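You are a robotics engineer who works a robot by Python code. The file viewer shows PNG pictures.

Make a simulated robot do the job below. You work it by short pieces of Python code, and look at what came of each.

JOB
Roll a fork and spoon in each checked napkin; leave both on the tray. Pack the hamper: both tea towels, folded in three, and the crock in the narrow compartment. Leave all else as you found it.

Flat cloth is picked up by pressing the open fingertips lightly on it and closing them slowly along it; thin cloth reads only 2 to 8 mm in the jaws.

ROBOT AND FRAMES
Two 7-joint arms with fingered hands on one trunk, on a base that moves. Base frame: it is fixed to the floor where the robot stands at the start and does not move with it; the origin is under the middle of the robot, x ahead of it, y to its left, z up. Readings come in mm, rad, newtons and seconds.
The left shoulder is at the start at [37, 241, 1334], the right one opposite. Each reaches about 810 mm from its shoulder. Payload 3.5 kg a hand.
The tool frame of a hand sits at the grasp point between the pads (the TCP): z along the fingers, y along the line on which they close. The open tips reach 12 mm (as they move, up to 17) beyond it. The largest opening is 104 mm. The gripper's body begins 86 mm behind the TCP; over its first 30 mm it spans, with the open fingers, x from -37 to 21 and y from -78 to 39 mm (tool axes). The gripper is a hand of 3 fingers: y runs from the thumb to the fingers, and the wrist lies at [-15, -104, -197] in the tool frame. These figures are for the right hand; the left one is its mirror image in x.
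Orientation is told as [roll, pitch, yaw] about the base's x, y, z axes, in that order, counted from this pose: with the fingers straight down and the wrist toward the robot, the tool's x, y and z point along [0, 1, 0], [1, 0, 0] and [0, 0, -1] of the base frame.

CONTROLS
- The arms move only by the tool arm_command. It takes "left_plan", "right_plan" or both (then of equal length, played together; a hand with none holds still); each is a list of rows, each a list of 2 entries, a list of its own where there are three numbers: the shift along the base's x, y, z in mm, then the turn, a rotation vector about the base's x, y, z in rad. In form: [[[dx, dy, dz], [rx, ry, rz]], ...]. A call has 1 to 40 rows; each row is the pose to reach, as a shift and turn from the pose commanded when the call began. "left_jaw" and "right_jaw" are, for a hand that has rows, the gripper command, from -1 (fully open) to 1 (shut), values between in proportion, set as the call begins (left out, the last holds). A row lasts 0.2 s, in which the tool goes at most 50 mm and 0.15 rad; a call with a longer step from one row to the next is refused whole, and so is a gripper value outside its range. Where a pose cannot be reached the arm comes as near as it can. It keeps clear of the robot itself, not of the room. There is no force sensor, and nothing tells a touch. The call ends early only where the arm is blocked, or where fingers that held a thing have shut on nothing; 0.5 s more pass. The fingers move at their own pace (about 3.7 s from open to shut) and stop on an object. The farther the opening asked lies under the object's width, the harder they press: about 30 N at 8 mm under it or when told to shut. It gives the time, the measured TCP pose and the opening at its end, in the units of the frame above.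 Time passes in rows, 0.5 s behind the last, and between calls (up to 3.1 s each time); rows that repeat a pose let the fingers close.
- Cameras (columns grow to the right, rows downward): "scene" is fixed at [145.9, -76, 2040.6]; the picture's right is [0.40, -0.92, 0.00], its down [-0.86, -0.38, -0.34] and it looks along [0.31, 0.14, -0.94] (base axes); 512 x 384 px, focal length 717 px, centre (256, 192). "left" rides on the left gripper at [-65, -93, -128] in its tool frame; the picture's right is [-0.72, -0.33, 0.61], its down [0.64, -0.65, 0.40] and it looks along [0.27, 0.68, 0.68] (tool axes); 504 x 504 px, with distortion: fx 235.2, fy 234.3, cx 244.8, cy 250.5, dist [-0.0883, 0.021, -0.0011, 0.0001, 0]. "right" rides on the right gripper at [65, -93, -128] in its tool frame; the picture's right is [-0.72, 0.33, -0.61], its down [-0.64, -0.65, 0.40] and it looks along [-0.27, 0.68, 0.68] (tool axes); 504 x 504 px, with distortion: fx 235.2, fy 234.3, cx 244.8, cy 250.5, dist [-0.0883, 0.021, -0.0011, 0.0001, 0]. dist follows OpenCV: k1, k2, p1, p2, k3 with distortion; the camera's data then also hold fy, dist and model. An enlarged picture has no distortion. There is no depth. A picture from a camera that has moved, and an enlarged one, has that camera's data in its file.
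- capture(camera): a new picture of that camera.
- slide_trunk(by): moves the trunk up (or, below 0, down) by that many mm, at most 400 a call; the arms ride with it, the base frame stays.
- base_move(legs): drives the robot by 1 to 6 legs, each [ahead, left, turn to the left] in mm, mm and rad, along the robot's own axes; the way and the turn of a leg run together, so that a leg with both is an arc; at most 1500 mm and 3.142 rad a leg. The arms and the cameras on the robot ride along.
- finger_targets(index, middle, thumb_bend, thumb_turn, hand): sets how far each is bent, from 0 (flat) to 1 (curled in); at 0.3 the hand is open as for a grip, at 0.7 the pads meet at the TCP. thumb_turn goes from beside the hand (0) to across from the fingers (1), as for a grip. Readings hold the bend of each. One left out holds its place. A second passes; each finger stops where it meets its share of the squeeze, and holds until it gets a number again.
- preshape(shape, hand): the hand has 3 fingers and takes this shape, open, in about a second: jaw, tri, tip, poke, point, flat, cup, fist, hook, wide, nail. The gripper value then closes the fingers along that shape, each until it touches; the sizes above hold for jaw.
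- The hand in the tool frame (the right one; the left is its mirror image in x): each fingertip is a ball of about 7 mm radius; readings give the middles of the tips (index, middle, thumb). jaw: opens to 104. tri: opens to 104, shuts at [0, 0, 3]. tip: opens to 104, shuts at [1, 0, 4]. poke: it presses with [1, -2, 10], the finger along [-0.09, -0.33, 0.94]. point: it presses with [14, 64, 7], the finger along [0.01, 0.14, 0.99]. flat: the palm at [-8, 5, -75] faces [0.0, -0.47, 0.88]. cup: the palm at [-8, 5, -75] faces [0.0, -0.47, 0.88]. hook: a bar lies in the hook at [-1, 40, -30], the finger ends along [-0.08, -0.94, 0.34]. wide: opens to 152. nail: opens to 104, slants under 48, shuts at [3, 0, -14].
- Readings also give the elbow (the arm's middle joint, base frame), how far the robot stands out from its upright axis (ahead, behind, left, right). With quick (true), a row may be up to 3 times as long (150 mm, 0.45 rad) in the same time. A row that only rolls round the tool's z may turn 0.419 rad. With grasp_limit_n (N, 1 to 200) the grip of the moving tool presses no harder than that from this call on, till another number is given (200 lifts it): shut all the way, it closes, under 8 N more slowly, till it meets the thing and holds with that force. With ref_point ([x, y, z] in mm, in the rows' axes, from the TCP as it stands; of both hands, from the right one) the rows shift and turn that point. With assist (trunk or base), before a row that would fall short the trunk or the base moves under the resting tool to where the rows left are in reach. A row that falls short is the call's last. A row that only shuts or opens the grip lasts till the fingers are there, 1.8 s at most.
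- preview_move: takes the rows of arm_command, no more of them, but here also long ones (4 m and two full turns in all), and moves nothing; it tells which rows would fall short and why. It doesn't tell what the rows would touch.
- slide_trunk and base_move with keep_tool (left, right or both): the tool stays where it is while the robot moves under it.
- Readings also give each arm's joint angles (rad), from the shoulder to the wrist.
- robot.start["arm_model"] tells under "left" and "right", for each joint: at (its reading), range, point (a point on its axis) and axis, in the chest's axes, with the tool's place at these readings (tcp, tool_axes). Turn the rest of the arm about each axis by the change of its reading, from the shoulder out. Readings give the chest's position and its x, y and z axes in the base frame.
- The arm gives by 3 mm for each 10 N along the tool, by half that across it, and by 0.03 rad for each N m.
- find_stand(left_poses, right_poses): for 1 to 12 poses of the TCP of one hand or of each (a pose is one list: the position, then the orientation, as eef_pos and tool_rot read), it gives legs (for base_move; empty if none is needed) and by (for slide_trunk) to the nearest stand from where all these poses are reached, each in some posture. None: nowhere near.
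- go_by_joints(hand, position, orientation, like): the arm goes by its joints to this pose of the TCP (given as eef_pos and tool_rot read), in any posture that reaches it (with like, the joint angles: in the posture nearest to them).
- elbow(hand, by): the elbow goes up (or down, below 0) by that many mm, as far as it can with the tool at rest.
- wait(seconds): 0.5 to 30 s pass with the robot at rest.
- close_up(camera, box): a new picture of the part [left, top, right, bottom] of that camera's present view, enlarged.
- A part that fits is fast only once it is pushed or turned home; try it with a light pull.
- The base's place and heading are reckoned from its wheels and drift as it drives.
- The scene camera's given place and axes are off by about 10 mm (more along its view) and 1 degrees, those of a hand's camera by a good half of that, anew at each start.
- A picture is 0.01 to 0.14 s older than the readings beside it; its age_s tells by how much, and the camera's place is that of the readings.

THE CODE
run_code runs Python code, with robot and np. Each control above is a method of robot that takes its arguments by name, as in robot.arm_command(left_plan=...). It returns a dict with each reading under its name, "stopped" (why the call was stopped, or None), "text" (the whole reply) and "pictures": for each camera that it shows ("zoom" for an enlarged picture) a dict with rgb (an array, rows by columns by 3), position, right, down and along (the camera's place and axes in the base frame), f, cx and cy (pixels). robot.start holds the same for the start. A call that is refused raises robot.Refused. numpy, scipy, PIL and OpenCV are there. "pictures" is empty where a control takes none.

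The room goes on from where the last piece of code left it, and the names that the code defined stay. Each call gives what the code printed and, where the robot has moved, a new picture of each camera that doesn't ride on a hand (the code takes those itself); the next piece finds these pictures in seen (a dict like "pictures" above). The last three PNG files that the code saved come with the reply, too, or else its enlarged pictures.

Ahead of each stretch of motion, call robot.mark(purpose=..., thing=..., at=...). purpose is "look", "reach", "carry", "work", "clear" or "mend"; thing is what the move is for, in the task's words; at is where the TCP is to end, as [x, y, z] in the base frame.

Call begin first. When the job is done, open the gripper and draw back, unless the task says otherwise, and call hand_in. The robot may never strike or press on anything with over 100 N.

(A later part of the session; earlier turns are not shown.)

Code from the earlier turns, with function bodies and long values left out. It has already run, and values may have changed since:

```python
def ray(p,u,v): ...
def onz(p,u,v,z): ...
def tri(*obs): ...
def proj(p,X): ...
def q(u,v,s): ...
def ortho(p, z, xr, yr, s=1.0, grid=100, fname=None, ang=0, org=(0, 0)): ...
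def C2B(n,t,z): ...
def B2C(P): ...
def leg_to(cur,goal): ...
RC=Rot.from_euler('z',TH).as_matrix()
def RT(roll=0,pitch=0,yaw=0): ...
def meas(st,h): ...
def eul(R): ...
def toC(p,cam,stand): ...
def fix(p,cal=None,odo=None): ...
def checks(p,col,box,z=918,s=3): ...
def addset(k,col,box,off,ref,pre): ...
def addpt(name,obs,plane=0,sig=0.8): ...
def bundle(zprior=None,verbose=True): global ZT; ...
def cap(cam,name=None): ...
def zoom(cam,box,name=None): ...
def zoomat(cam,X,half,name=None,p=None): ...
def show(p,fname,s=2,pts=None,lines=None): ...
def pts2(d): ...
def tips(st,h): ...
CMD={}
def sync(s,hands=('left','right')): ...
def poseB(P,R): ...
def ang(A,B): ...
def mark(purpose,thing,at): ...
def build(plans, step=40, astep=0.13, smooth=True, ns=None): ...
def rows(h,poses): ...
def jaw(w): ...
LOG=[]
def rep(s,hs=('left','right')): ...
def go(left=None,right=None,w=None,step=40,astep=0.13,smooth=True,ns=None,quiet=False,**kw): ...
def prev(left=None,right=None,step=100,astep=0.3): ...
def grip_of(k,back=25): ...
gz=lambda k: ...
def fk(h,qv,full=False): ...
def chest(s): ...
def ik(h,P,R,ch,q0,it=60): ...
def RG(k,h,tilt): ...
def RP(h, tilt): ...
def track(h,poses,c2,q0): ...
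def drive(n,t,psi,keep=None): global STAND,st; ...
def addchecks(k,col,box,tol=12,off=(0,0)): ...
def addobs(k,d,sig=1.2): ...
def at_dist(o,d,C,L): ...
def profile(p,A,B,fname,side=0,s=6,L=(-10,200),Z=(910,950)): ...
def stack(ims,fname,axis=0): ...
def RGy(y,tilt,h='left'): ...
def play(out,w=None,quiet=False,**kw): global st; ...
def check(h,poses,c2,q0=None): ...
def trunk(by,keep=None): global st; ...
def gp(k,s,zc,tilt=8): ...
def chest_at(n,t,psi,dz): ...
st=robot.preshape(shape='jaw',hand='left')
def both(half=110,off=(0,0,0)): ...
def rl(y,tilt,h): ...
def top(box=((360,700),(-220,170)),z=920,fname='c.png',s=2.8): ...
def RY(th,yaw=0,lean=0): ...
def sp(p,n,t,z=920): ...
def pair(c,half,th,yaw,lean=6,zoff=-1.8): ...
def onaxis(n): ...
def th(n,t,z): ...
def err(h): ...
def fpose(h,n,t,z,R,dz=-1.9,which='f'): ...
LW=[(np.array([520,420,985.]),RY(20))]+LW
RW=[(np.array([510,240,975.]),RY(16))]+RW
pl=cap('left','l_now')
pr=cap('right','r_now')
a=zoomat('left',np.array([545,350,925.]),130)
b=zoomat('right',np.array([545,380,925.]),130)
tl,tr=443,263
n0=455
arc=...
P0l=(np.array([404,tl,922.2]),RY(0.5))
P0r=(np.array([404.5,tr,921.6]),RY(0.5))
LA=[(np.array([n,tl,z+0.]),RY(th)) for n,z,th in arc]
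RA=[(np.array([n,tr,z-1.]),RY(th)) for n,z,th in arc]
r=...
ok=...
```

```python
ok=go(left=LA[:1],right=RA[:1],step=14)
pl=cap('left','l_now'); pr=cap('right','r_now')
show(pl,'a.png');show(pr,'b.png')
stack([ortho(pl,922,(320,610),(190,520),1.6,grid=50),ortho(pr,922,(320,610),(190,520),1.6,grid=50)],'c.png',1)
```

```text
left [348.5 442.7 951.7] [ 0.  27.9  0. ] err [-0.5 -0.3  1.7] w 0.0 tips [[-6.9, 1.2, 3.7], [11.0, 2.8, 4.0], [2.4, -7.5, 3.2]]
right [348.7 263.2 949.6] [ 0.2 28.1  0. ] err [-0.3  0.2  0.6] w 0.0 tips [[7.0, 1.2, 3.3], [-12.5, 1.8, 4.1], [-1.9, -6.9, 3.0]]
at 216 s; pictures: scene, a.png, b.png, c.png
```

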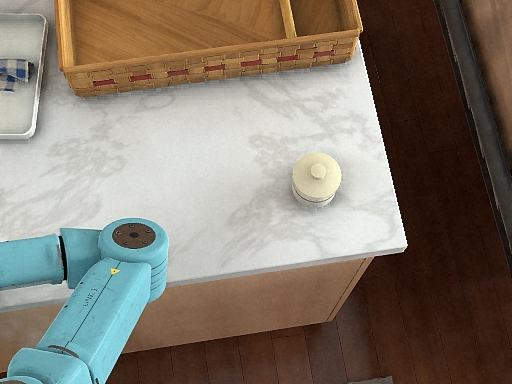

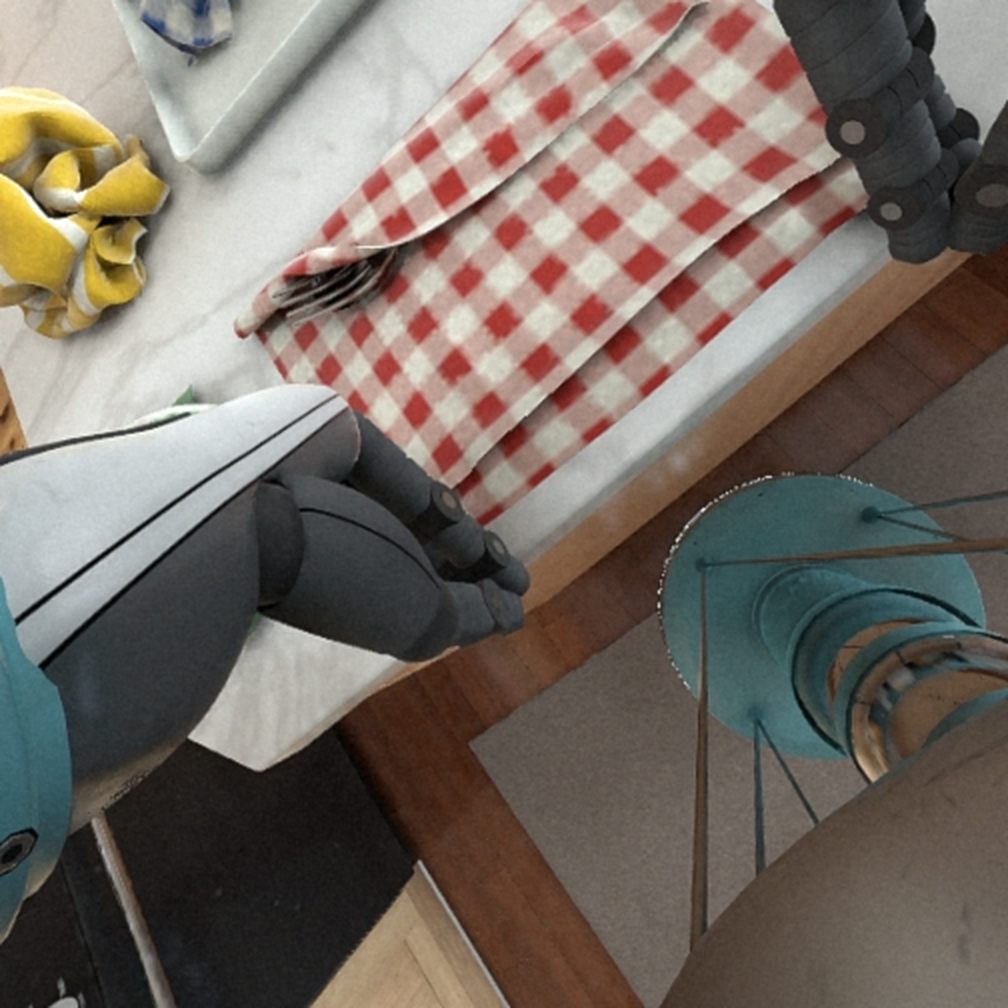

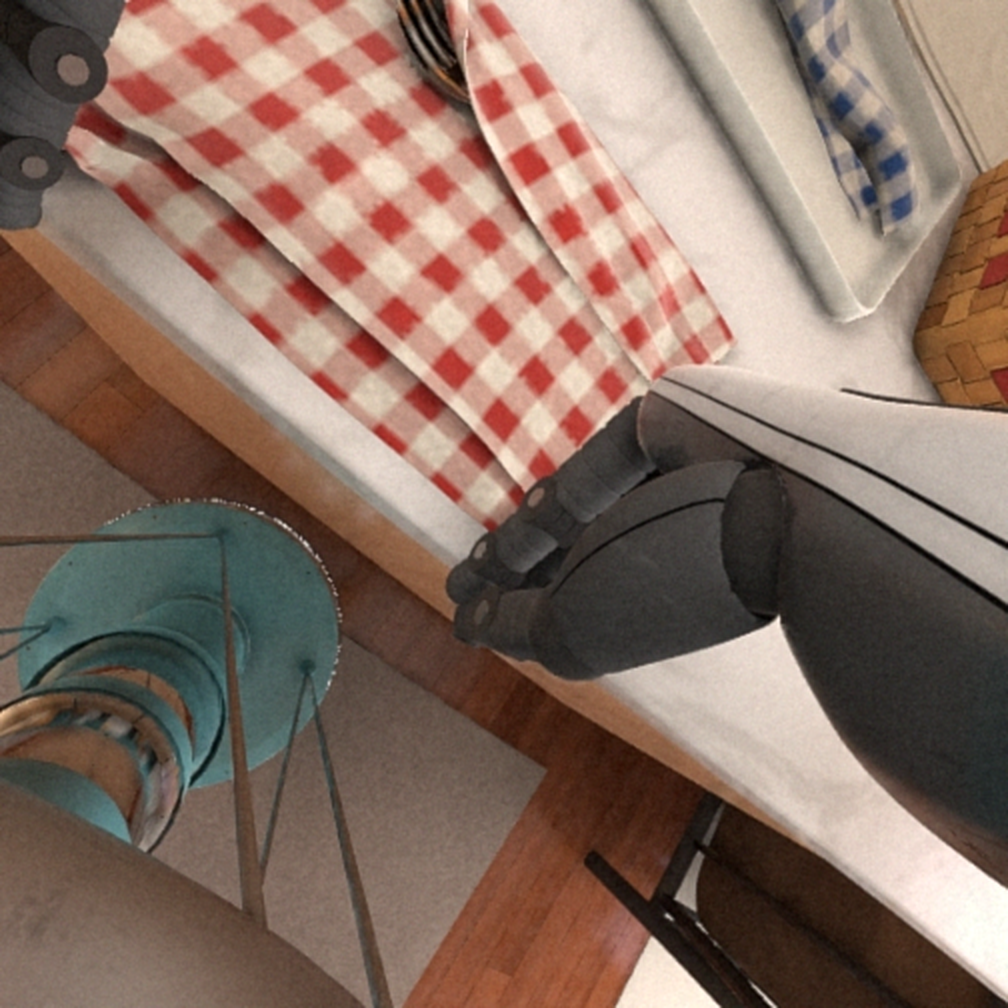

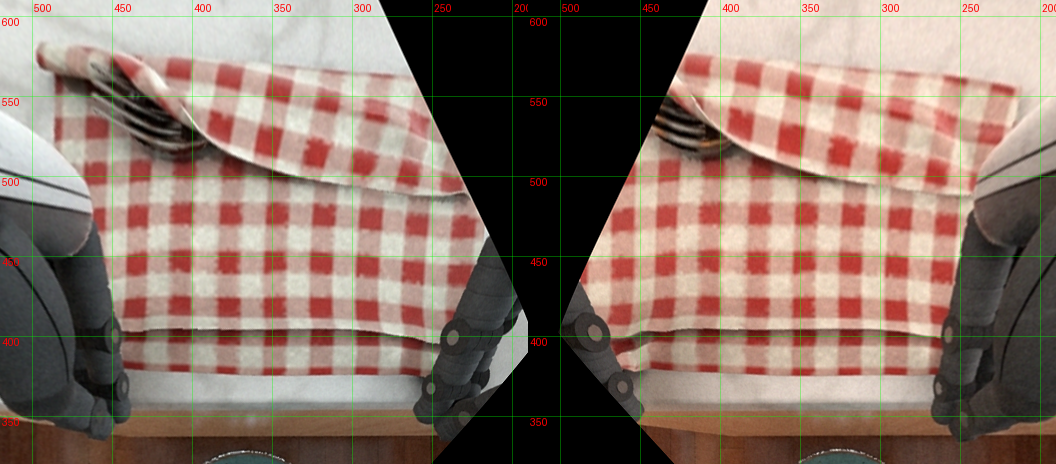

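```python
for i,s in enumerate(LOG):
    for h in ('left','right'):
        if s[h+'_gripper_width']<8 and i>0 and LOG[i-1][h+'_gripper_width']>15:
            P0,R0=meas(LOG[i-1],h);P1,R1=meas(s,h)
            print(i,h,'pre',P0.round(1),eul(R0).round(1),LOG[i-1][h+'_gripper_width'],'post',P1.round(1),s[h+'_gripper_width'],s[h+'_fingertips'],'next',LOG[i+1][h+'_gripper_width'],LOG[i+1][h+'_fingertips'])
print(st.keys())
print(st['text'])
```

```text
2 left pre [775.5 171.3 932.2] [ 15.2  -0.3 -99.6] 29.4 post [774.9 171.9 932.5] 0.0 [[-5.7, 5.1, 3.8], [11.5, 0.5, 3.7], [-0.6, -4.9, 1.7]] next 0.0 [[-5.7, 5.1, 3.8], [11.7, 2.5, 3.1], [-0.6, -4.9, 1.7]]
7 left pre [788.9 170.8 935.8] [  7.9   0.  -88.3] 18.6 post [789.1 171.  935.7] 3.0 [[-6.6, 4.7, 3.6], [11.6, 5.9, 2.7], [-0.7, -10.8, 2.8]] next 0.0 [[-6.4, 3.7, 4.3], [11.2, 2.4, 4.1], [1.2, -6.0, 3.0]]
11 left pre [803.9 161.9 921.4] [   7.9    0.2 -112.5] 20.2 post [803.8 162.  921.9] 0.3 [[-3.5, 4.8, -13.7], [9.3, -4.0, -55.3], [-2.7, -11.3, -16.6]] next 0.0 [[-3.2, 4.4, -13.2], [8.8, -2.8, -55.0], [-3.5, -9.3, -15.5]]
18 left pre [795.9 317.1 917.5] [  6.    0.2 -99.4] 19.2 post [796.  317.1 918.7] 1.4 [[-3.6, 5.9, -13.1], [8.0, -3.2, -53.2], [-3.3, -10.9, -15.4]] next 0.8 [[-4.6, 5.7, -13.3], [8.2, -2.5, -55.2], [-2.1, -11.3, -14.2]]
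25 left pre [799.6 239.  921.3] [  7.7   0.2 -99.2] 20.5 post [799.2 239.  922.6] 0.8 [[-4.1, 5.0, -14.1], [8.7, -2.4, -54.7], [-2.4, -11.2, -16.5]] next 0.0 [[-3.9, 4.4, -13.4], [9.4, -4.3, -54.9], [-2.0, -10.1, -14.7]]
33 left pre [807.4 380.  918.1] [  6.2   0.1 -99.2] 16.2 post [807.5 379.7 918.8] 1.6 [[-4.2, 6.6, -13.2], [7.8, -4.0, -54.4], [-2.5, -10.8, -15.7]] next 0.3 [[-3.7, 5.2, -13.3], [8.8, -3.2, -58.8], [-3.0, -11.0, -14.8]]
41 left pre [666.9  75.  926.9] [  0.1   0.  -88.1] 38.1 post [666.7  75.2 927.3] 0.0 [[-6.8, 1.6, 3.5], [12.4, 1.5, 3.5], [0.1, -7.9, 4.3]] next 0.0 [[-6.8, 1.6, 3.5], [12.4, 1.5, 3.5], [0.1, -7.9, 4.3]]
41 right pre [ 665.7 -103.2  925.7] [ 0.2  0.  88.2] 36.7 post [ 665.5 -103.1  926. ] 0.0 [[6.7, 2.8, 4.3], [-12.0, 0.6, 3.7], [-1.4, -3.7, 4.1]] next 38.1 [[6.2, 26.8, 3.8], [-11.3, 25.4, 3.2], [-0.3, -26.3, 3.2]]
44 right pre [ 666.  -102.4  925. ] [-0.  -0.1 88.2] 38.6 post [ 665.9 -101.8  925.8] 0.0 [[5.9, 2.8, 4.4], [-11.2, 2.1, 4.3], [0.3, -10.0, 3.9]] next 0.0 [[5.5, 1.3, 3.7], [-10.8, 0.6, 4.2], [0.3, -10.0, 3.9]]
48 left pre [424.   68.2 926.5] [ 0.1 -0.4  4.8] 25.7 post [422.9  67.8 927. ] 0.0 [[-6.3, 2.9, 3.3], [11.1, -0.1, 4.1], [-0.3, -8.6, 3.6]] next 0.0 [[-6.3, 2.9, 3.3], [11.1, -0.1, 4.1], [-0.1, -8.5, 3.0]]
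48 right pre [ 443.9 -126.3  925.6] [ 0.1 -0.1  5.1] 24.6 post [ 443.4 -125.5  926.5] 0.0 [[6.2, 0.4, 2.6], [-10.7, -1.2, 3.8], [-1.1, -7.4, 5.1]] next 0.0 [[5.9, 3.3, 4.2], [-11.8, 3.1, 4.3], [-0.1, -6.3, 4.3]]
51 right pre [ 449.1 -127.   926.4] [0.2 2.1 4.1] 27.3 post [ 454.3 -126.8  926. ] 0.0 [[6.0, 3.7, 3.9], [-10.5, -0.2, 4.2], [1.0, -4.5, 4.1]] next 0.0 [[6.0, 3.7, 3.9], [-10.5, 2.0, 4.3], [0.3, -6.4, 4.0]]
54 right pre [ 443.6 -127.1  925.3] [0.3 0.3 3.9] 33.5 post [ 446.3 -126.2  926.3] 0.0 [[7.2, 1.8, 3.7], [-11.2, 1.4, 4.7], [-0.5, -9.2, 3.6]] next 0.0 [[7.2, 1.8, 3.7], [-11.2, 1.4, 4.7], [-0.5, -9.2, 3.6]]
61 left pre [488.7  50.  930.9] [-5.9  0.2 -0.2] 66.7 post [488.8  50.4 930.8] 2.2 [[-6.1, 9.1, 5.1], [11.3, 0.8, 3.7], [-3.0, -16.1, 3.2]] next 2.2 [[-6.1, 9.1, 5.1], [10.7, -0.5, 3.8], [-3.0, -16.1, 3.2]]
61 right pre [ 491.3 -100.   929. ] [ 5.9  0.  -0.1] 66.7 post [ 491.1 -100.   929.9] 0.0 [[4.5, 2.5, 4.4], [-11.6, 3.9, 4.7], [0.2, -15.2, 4.3]] next 0.0 [[4.5, 2.5, 4.4], [-11.6, 3.9, 4.7], [0.2, -15.2, 4.3]]
72 left pre [611.3 444.5 926.7] [ 0.   0.1 -0.1] 29.4 post [610.2 442.8 927.2] 0.0 [[-4.3, 4.6, 4.1], [10.8, 3.1, 2.9], [0.5, -8.0, 4.5]] next 0.0 [[-4.3, 4.6, 4.1], [10.8, 3.1, 2.9], [0.5, -8.0, 4.5]]
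72 right pre [610.1 261.  925.4] [0.2 0.2 0. ] 29.4 post [609.6 261.5 926.3] 0.0 [[6.1, 2.5, 4.0], [-9.4, 0.7, 5.4], [0.0, -6.9, 4.5]] next 0.0 [[5.9, 2.2, 3.6], [-10.8, -0.5, 4.1], [0.5, -7.8, 5.8]]
78 left pre [404.3 442.3 926.7] [0.1 0.1 0.2] 29.2 post [402.9 441.  927. ] 0.0 [[-5.9, 2.7, 3.3], [10.1, -1.3, 4.1], [1.0, -3.9, 3.7]] next 0.0 [[-5.9, 2.7, 3.3], [11.0, -0.8, 4.9], [1.2, -4.9, 3.9]]
78 right pre [404.6 263.5 925.4] [ 0.5  0.3 -0.1] 31.1 post [403.  264.2 925.5] 0.0 [[4.8, 2.0, 4.3], [-10.0, -2.0, 2.9], [-1.1, -5.4, 3.1]] next 0.0 [[5.2, 3.7, 3.4], [-10.2, 0.5, 4.2], [-0.1, -4.9, 2.9]]
dict_keys(['stopped', 'text', 'time', 'left_eef_pos', 'left_tool_rot', 'left_gripper_width', 'left_shape', 'left_bend', 'left_fingertips', 'left_joint angles', 'left_elbow', 'right_eef_pos', 'right_tool_rot', 'right_gripper_width', 'right_shape', 'right_bend', 'right_fingertips', 'right_joint angles', 'right_elbow', "left joints allow a turn about the tool's z of", "right joints allow a turn about the tool's z of", 'trunk travel left (down, up)', 'robot x, y, heading', 'stands out', 'chest position', 'chest axes', 'pictures'])
time: 215.7
left_eef_pos: [51.1, 561.1, 951.7]
left_tool_rot: [0.0, 0.487, 0.576]
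left_gripper_width: 0.0
left_shape: jaw
left_bend: [0.7, 0.71, 0.7, 1.0]
left_fingertips: [[-6.9, 1.2, 3.7], [11.0, 2.8, 4.0], [2.4, -7.5, 3.2]]
left_joint angles: [0.709, 0.62, -1.133, 2.412, 0.75, -1.939, 1.431]
left_elbow: [-136.0, 770.0, 1086.0]
right_eef_pos: [149.1, 410.6, 949.6]
right_tool_rot: [0.004, 0.49, 0.576]
right_gripper_width: 0.0
right_shape: jaw
right_bend: [0.7, 0.71, 0.7, 1.0]
right_fingertips: [[7.0, 1.2, 3.3], [-12.5, 1.8, 4.1], [-1.9, -6.9, 3.0]]
right_joint angles: [0.904, 0.459, -1.351, 2.3, 0.812, -1.89, 1.62]
right_elbow: [308.0, 172.0, 1103.0]
left joints allow a turn about the tool's z of: [4.363, -1.396]
right joints allow a turn about the tool's z of: [1.396, -4.363]
trunk travel left (down, up): [-384.0, 370.0]
robot x, y, heading: [-102.2, 323.6, 0.574]
stands out: [330.0, 240.0, 460.0, 410.0]
chest position: [-77.7, 338.2, 1290.0]
chest axes: [[0.838, 0.5412, -0.07], [-0.5426, 0.84, 0.0], [0.0588, 0.038, 0.9975]]
at 216 s; pictures: none, as the robot has not moved
```

```python
tl,tr=433,268
P0l=(np.array([409,tl,921.6]),RY(-1.2));P0r=(np.array([407,tr,921.0]),RY(-1.2))
mark('mend','red checked napkin',P0l[0])
ok=go(left=[(np.array([385,438,958.]),RY(12)),(P0l[0]+[0,0,22],RY(0)),(P0l[0]+[0,0,7],RY(-1.2)),P0l],right=[(np.array([385,265,957.]),RY(12)),(P0r[0]+[0,0,22],RY(0)),(P0r[0]+[0,0,7],RY(-1.2)),P0r],step=[15,15,10,4],w=33)
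both(80)
```

```text
left [409.3 432.6 937.6] [ 0.  -0.6  0.1] err [ 0.3 -0.4 16. ] w 32.7 tips [[-5.4, 22.9, 4.1], [11.3, 22.5, 4.4], [0.1, -25.0, 3.3]]
right [401.7 267.3 945. ] [0.1 1.5 0. ] err [-5.3 -0.7 24. ] w 33.8 tips [[5.3, 22.8, 4.3], [-10.7, 23.0, 4.5], [-0.1, -25.1, 3.2]]
SHORT ["right hand out of reach, approached as far as the arm can: row 6 (row 6: the arm would meet the robot's body; short by 10.0 mm and 0.035 rad)"]
at 218 s; pictures: scene, a.png, b.png
```

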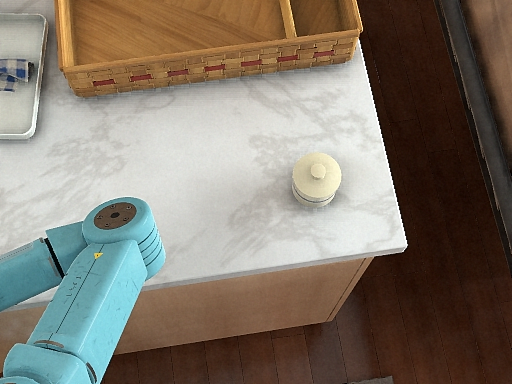

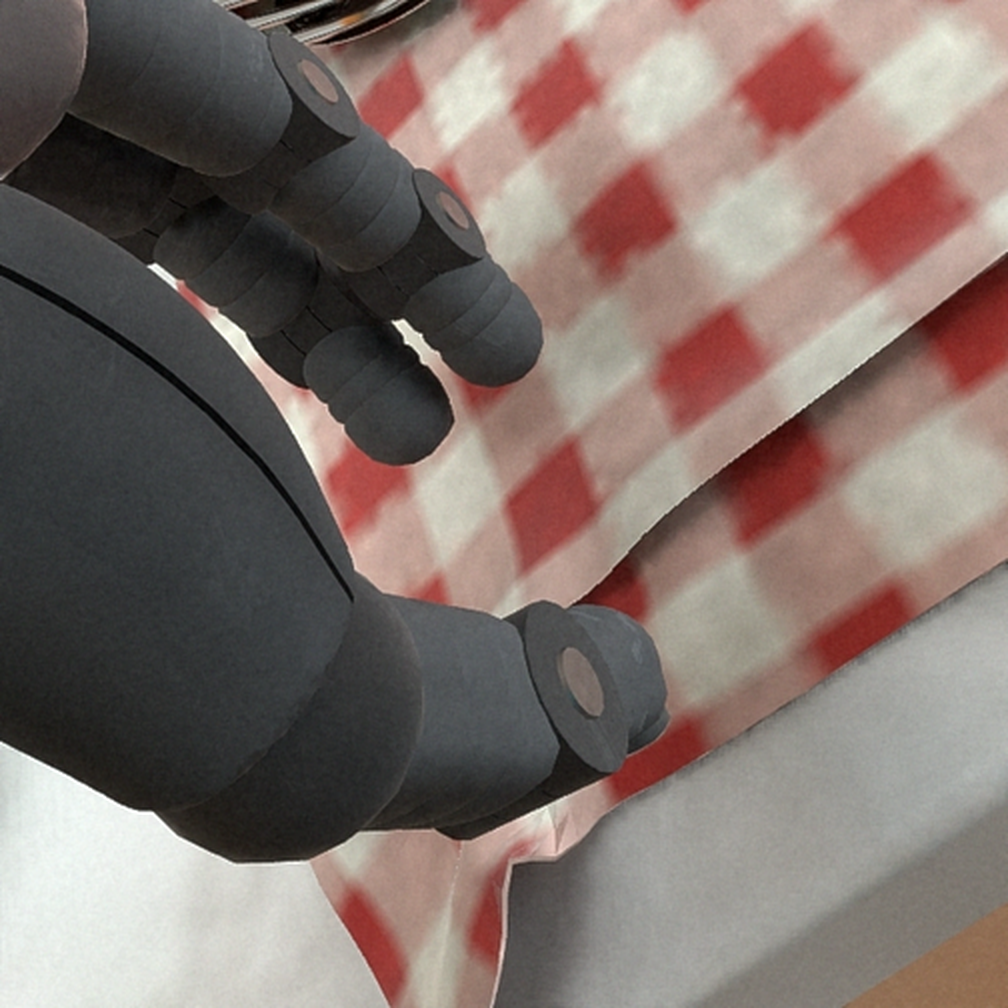

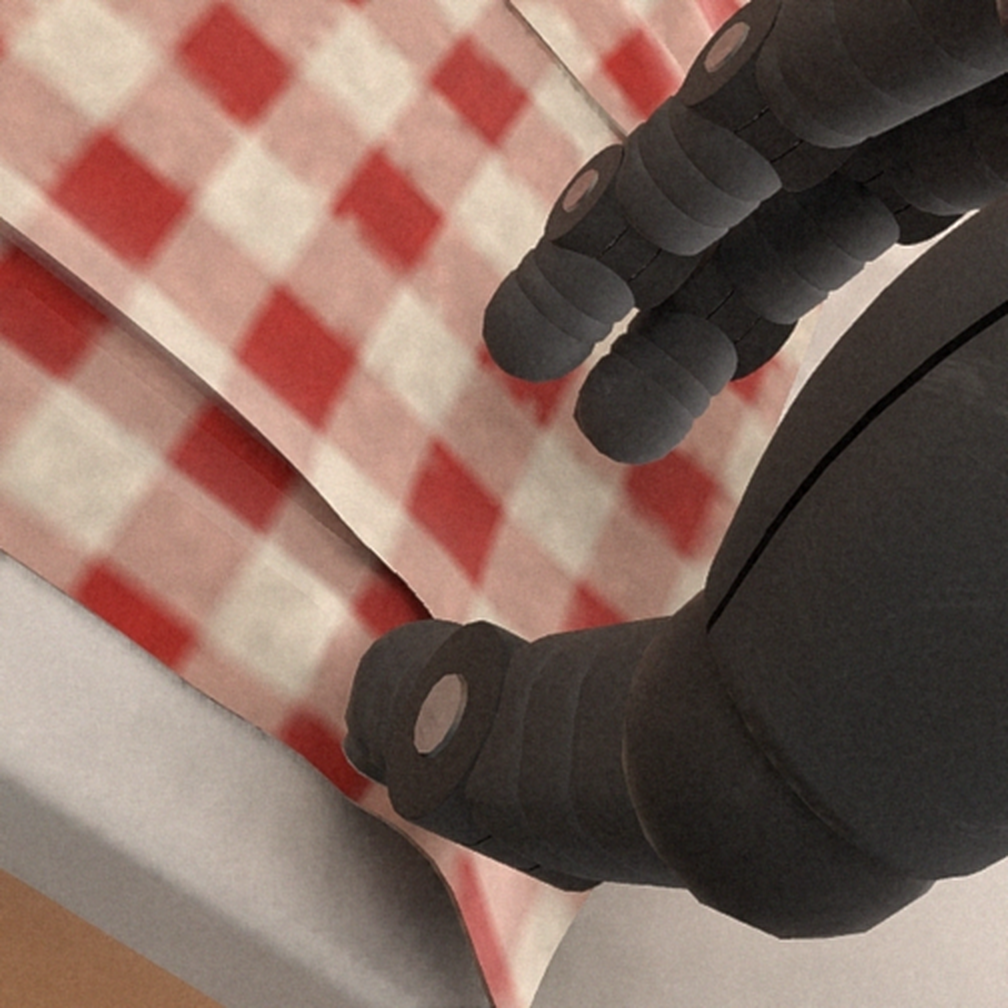

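```python
for t_,th,ln in [(262,-0.5,0),(256,-0.5,0),(262,-1,3),(268,-1,5),(275,-1,6)]:
    print(t_,th,ln,end=' ');r=robot.preview_move(right_plan=rows('right',[(np.array([407,t_,935.]),RY(th,0,ln)),(np.array([407,t_,921.]),RY(th,0,ln))]));print(r['text'].split('\n')[0])
pl=cap('left','l_now'); pr=cap('right','r_now')
stack([ortho(pl,918,(350,470),(200,510),3,grid=20),ortho(pr,918,(350,470),(200,510),3,grid=20)],'c.png',0)
print(st['right_joint angles'],RC.T@np.array(st['right_elbow']))
```

```text
262 -0.5 0 every row is in reach
256 -0.5 0 every row is in reach
262 -1 3 every row is in reach
268 -1 5 every row is in reach
275 -1 6 every row is in reach
[1.052, 0.442, -1.689, 2.363, 0.325, -1.868, 1.78] [ 373.283  -18.248 1128.   ]
at 218 s; pictures: scene, c.png
```

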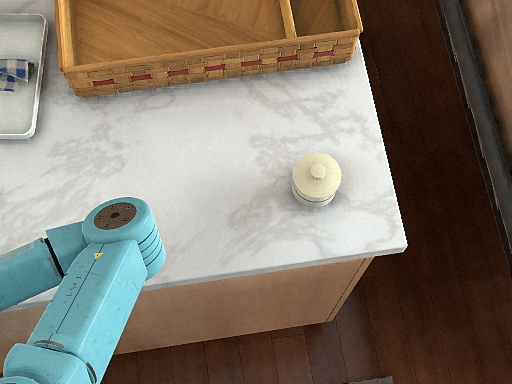

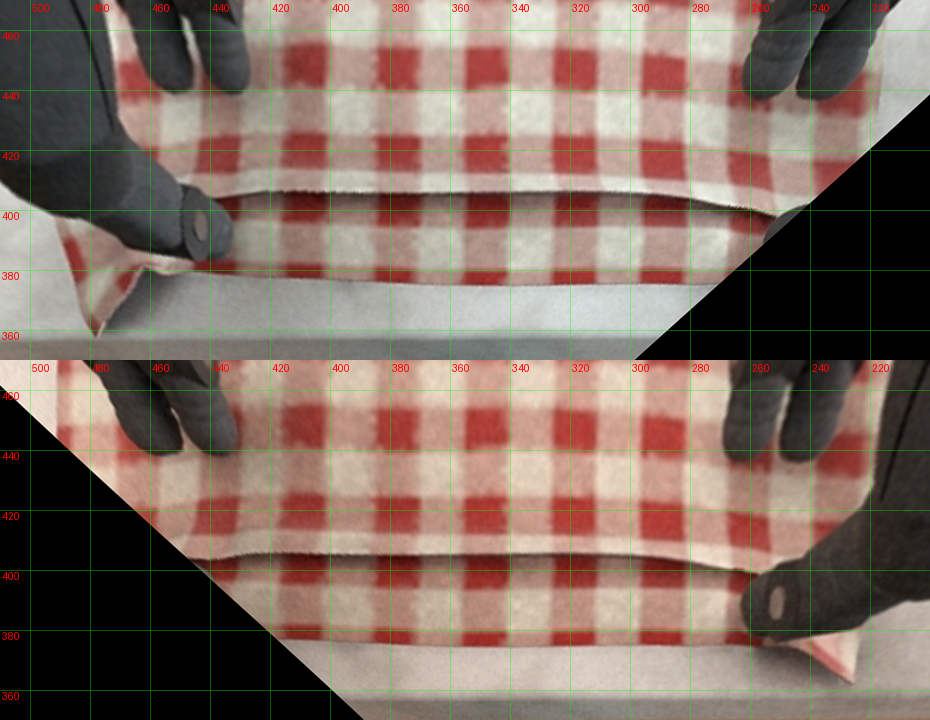

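```python
tl,tr=433,264
P0l=(np.array([411,tl,921.4]),RY(-1.2));P0r=(np.array([408.5,tr,920.8]),RY(-1,0,2))
ok=go(left=[(P0l[0]+[0,0,7],P0l[1]),P0l],right=[(P0r[0]+[0,0,7],P0r[1]),P0r],step=[10,4])
if ok:
    mark('work','red checked napkin',LA[-1][0])
    ok=go(left=[P0l],right=[P0r],w=0,ns=[7],grasp_limit_n=10)
both(70)
```

```text
left [410.  432.3 926.8] [-0.1 -1.2  0.1] err [-1.  -0.7  5.4] w 33.5 tips [[-5.4, 22.9, 4.1], [11.3, 22.5, 4.4], [0.1, -25.0, 3.3]]
right [407.8 265.1 925.6] [ 2.4 -0.6  0.1] err [-0.7  1.1  4.8] w 34.0 tips [[5.3, 22.8, 4.3], [-11.3, 21.4, 3.3], [-0.1, -25.1, 3.2]]
left [409.1 431.5 927.2] [-0.2 -1.5  0. ] err [-1.9 -1.5  5.8] w 0.0 tips [[-6.2, 0.9, 3.6], [9.9, -2.2, 3.7], [0.8, -7.4, 4.3]]
right [406.9 265.5 926.4] [ 2.5 -0.6  0.1] err [-1.6  1.5  5.6] w 0.0 tips [[7.1, 0.4, 4.1], [-12.5, 1.2, 4.0], [0.7, -10.9, 4.6]]
at 223 s; pictures: scene, a.png, b.png
```

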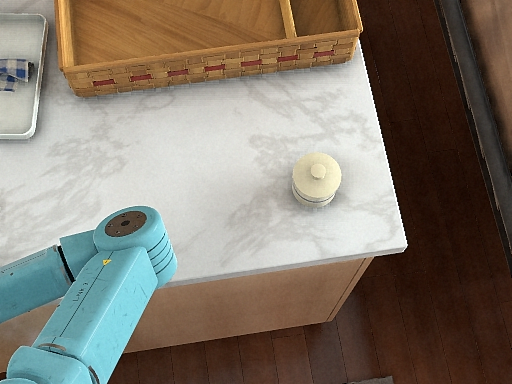

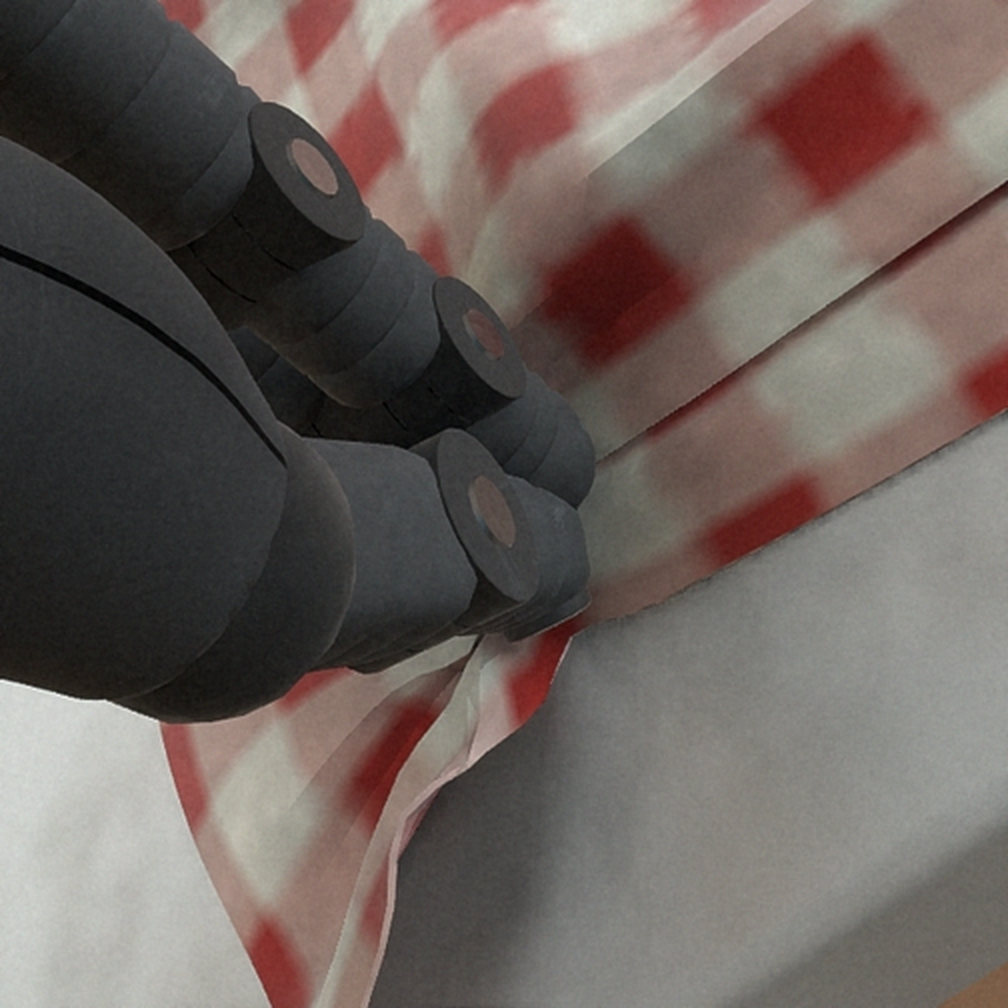

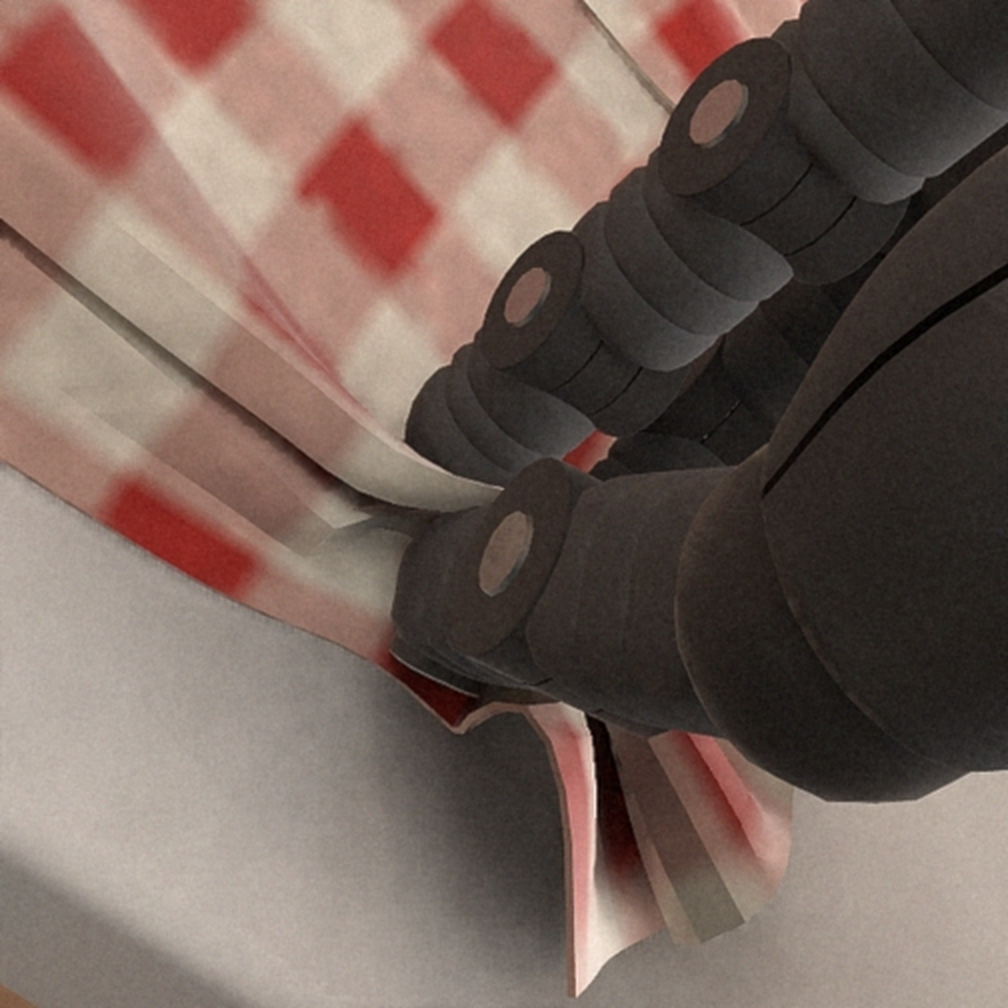

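```python
ok=go(left=[(np.array([408,tl,932.]),RY(3)),(np.array([398,tl,946.]),RY(12))],right=[(np.array([405,tr,931.]),RY(3,0,2)),(np.array([396,tr,945.]),RY(12,0,1))],step=12)
both(100,off=(10,0,-10))
```

```text
left [397.3 432.8 946.3] [ 0.  11.9  0. ] err [-0.7 -0.2  0.3] w 0.0 tips [[-4.8, 0.9, 4.2], [11.6, 3.1, 3.9], [1.4, -8.0, 3.4]]
right [395.8 264.6 945.4] [ 0.9 12.1 -0.1] err [-0.2  0.6  0.4] w 0.0 tips [[7.1, 0.4, 4.1], [-12.5, 1.2, 4.0], [0.7, -10.9, 4.6]]
at 225 s; pictures: scene, a.png, b.png
```

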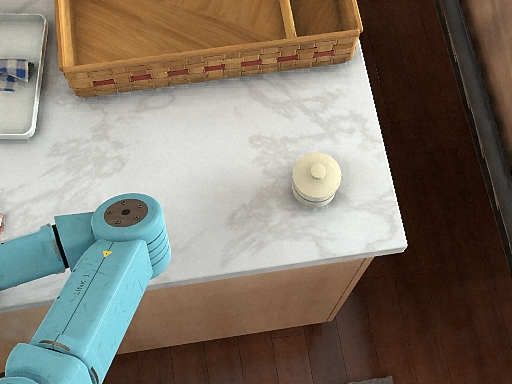

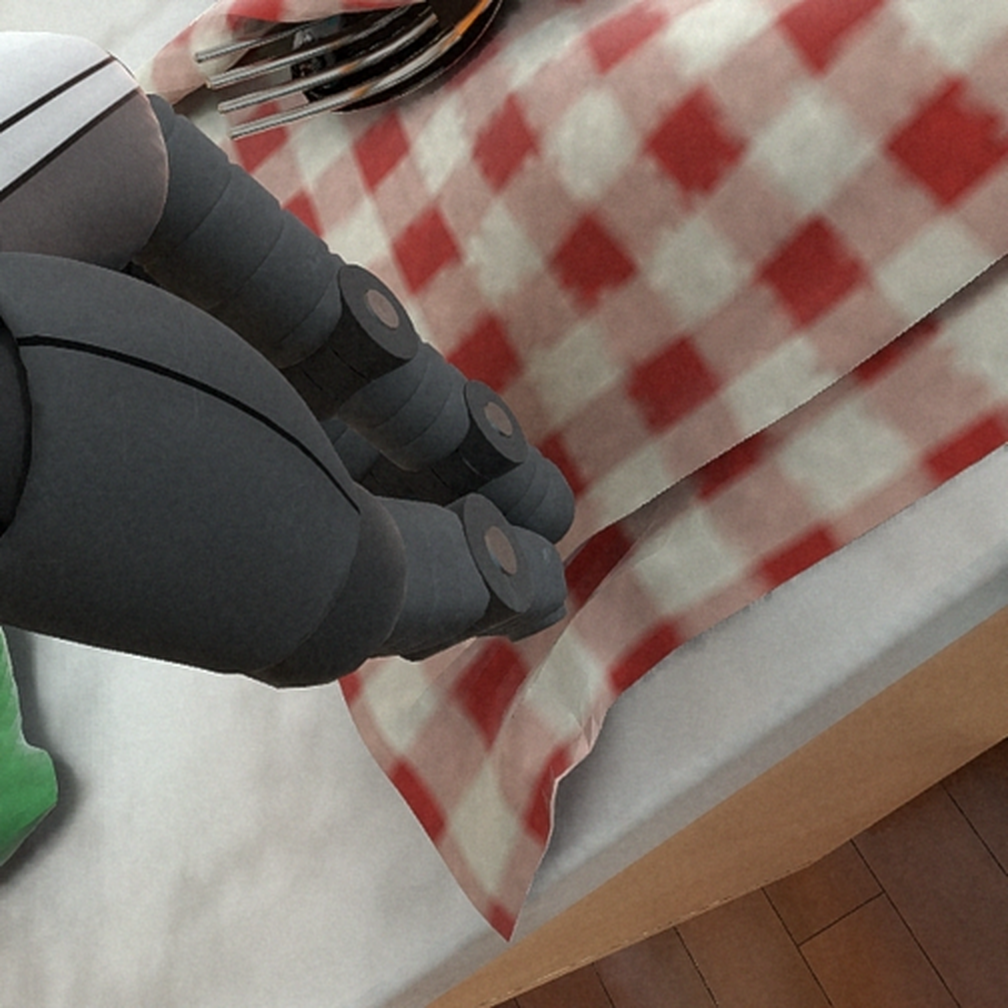

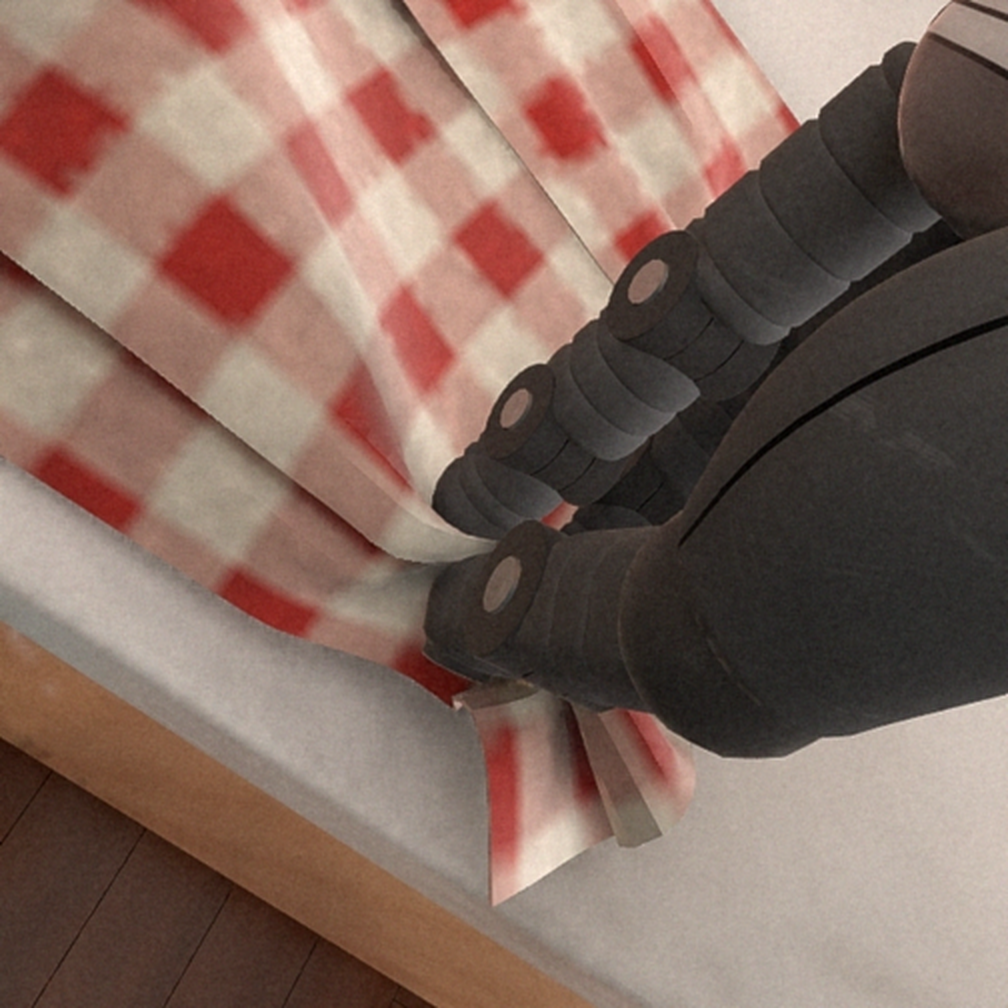

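```python
pl=cap('left','l_now'); pr=cap('right','r_now')
a=zoomat('left',np.array([390,450,920.]),70); b=zoomat('right',np.array([400,440,920.]),70)
show(a,'a.png');show(b,'b.png')
stack([ortho(pl,918,(340,560),(200,510),2.2,grid=20),ortho(pr,918,(340,560),(200,510),2.2,grid=20)],'c.png',0)
```

```text
at 225 s; pictures: a.png, b.png, c.png
```

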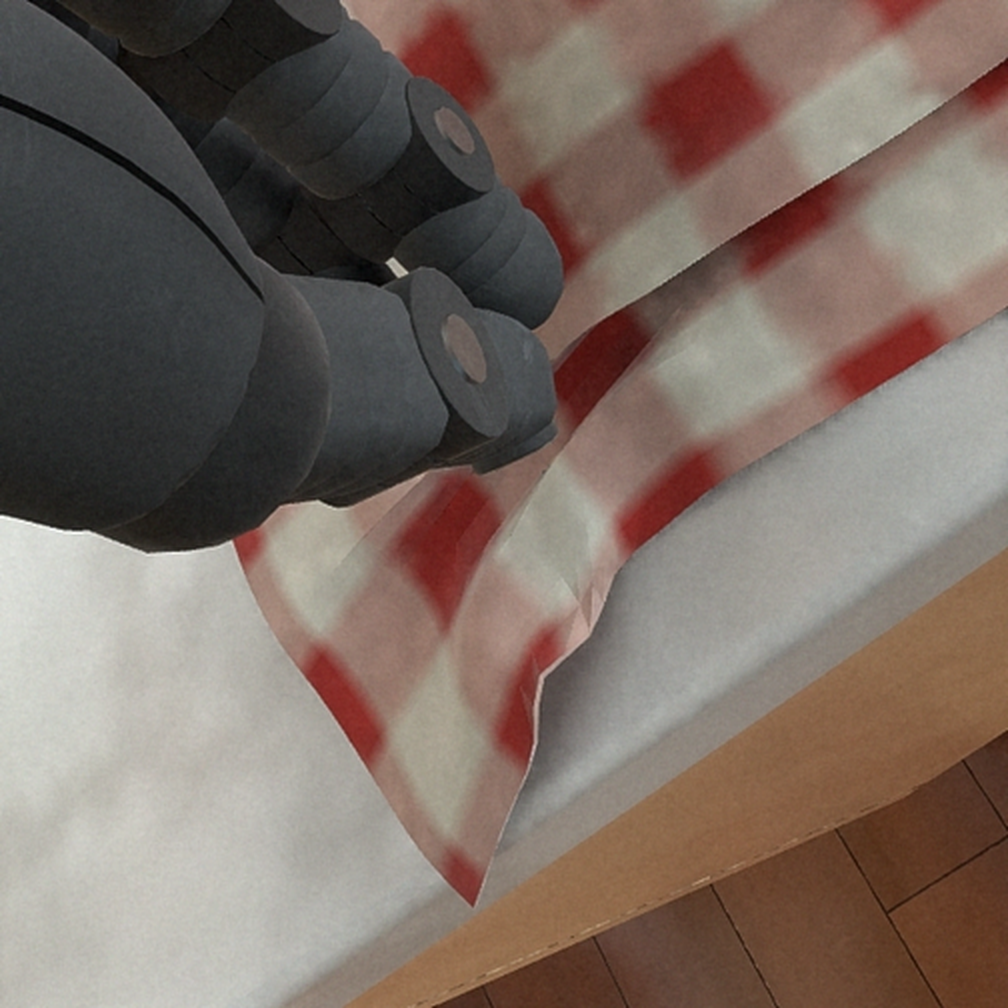

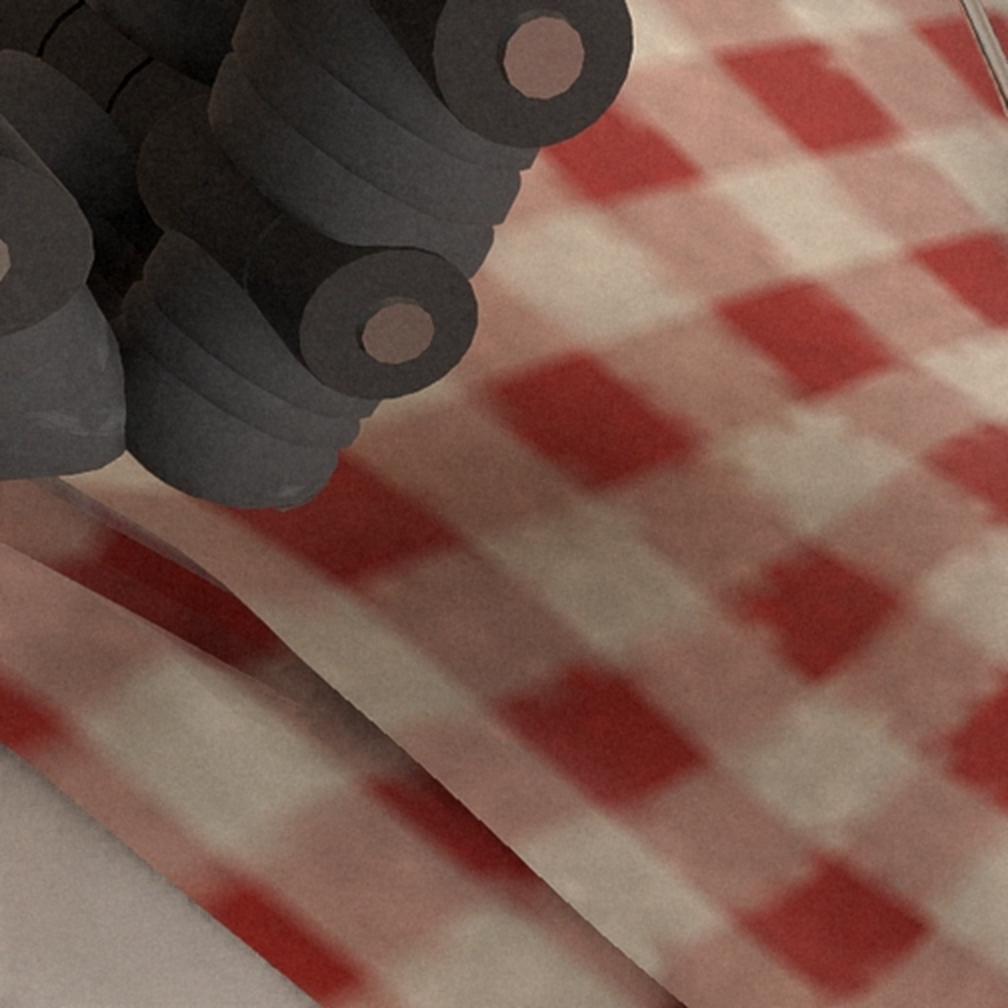

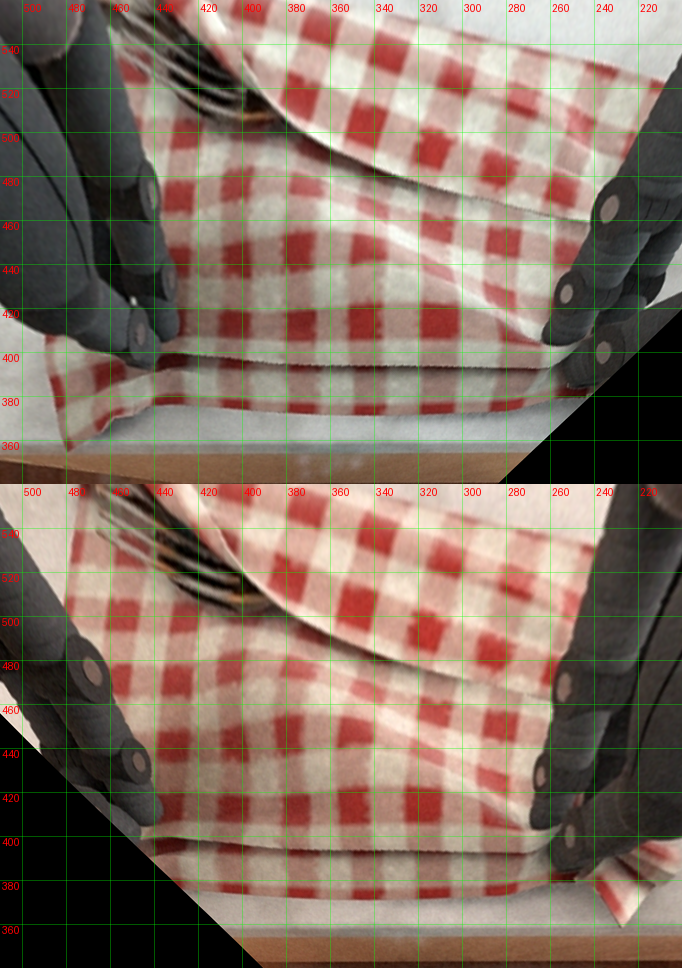

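```python
tl=453
P0l=(np.array([404.5,tl,921.8]),RY(-0.2))
mark('mend','red checked napkin',P0l[0])
ok=go(left=[(P0l[0]+[0,-6,24],RY(3)),(P0l[0]+[0,0,8],RY(-.2)),P0l],ns=[4,3,2],w=36)
a=zoomat('left',CMD['left'][0],70);show(a,'b.png')
if ok:
    mark('work','red checked napkin',LA[-1][0])
    ok=go(left=[P0l],w=0,ns=[8],grasp_limit_n=10)
a=zoomat('left',CMD['left'][0],70);show(a,'a.png')
b=zoomat('right',CMD['left'][0],60);show(b,'c.png')
```

```text
left [404.8 452.3 926.5] [ 0.1 -0.5  0. ] err [ 0.3 -0.7  4.7] w 36.7 tips [[-6.8, 24.5, 3.6], [10.7, 24.6, 3.9], [1.4, -26.6, 3.3]]
left [404.2 451.4 926.8] [-0.2 -0.3  0. ] err [-0.3 -1.6  5. ] w 0.0 tips [[-5.8, 2.9, 3.1], [10.8, -0.9, 3.3], [0.0, -9.8, 2.3]]
at 231 s; pictures: scene, b.png, a.png, c.png
```

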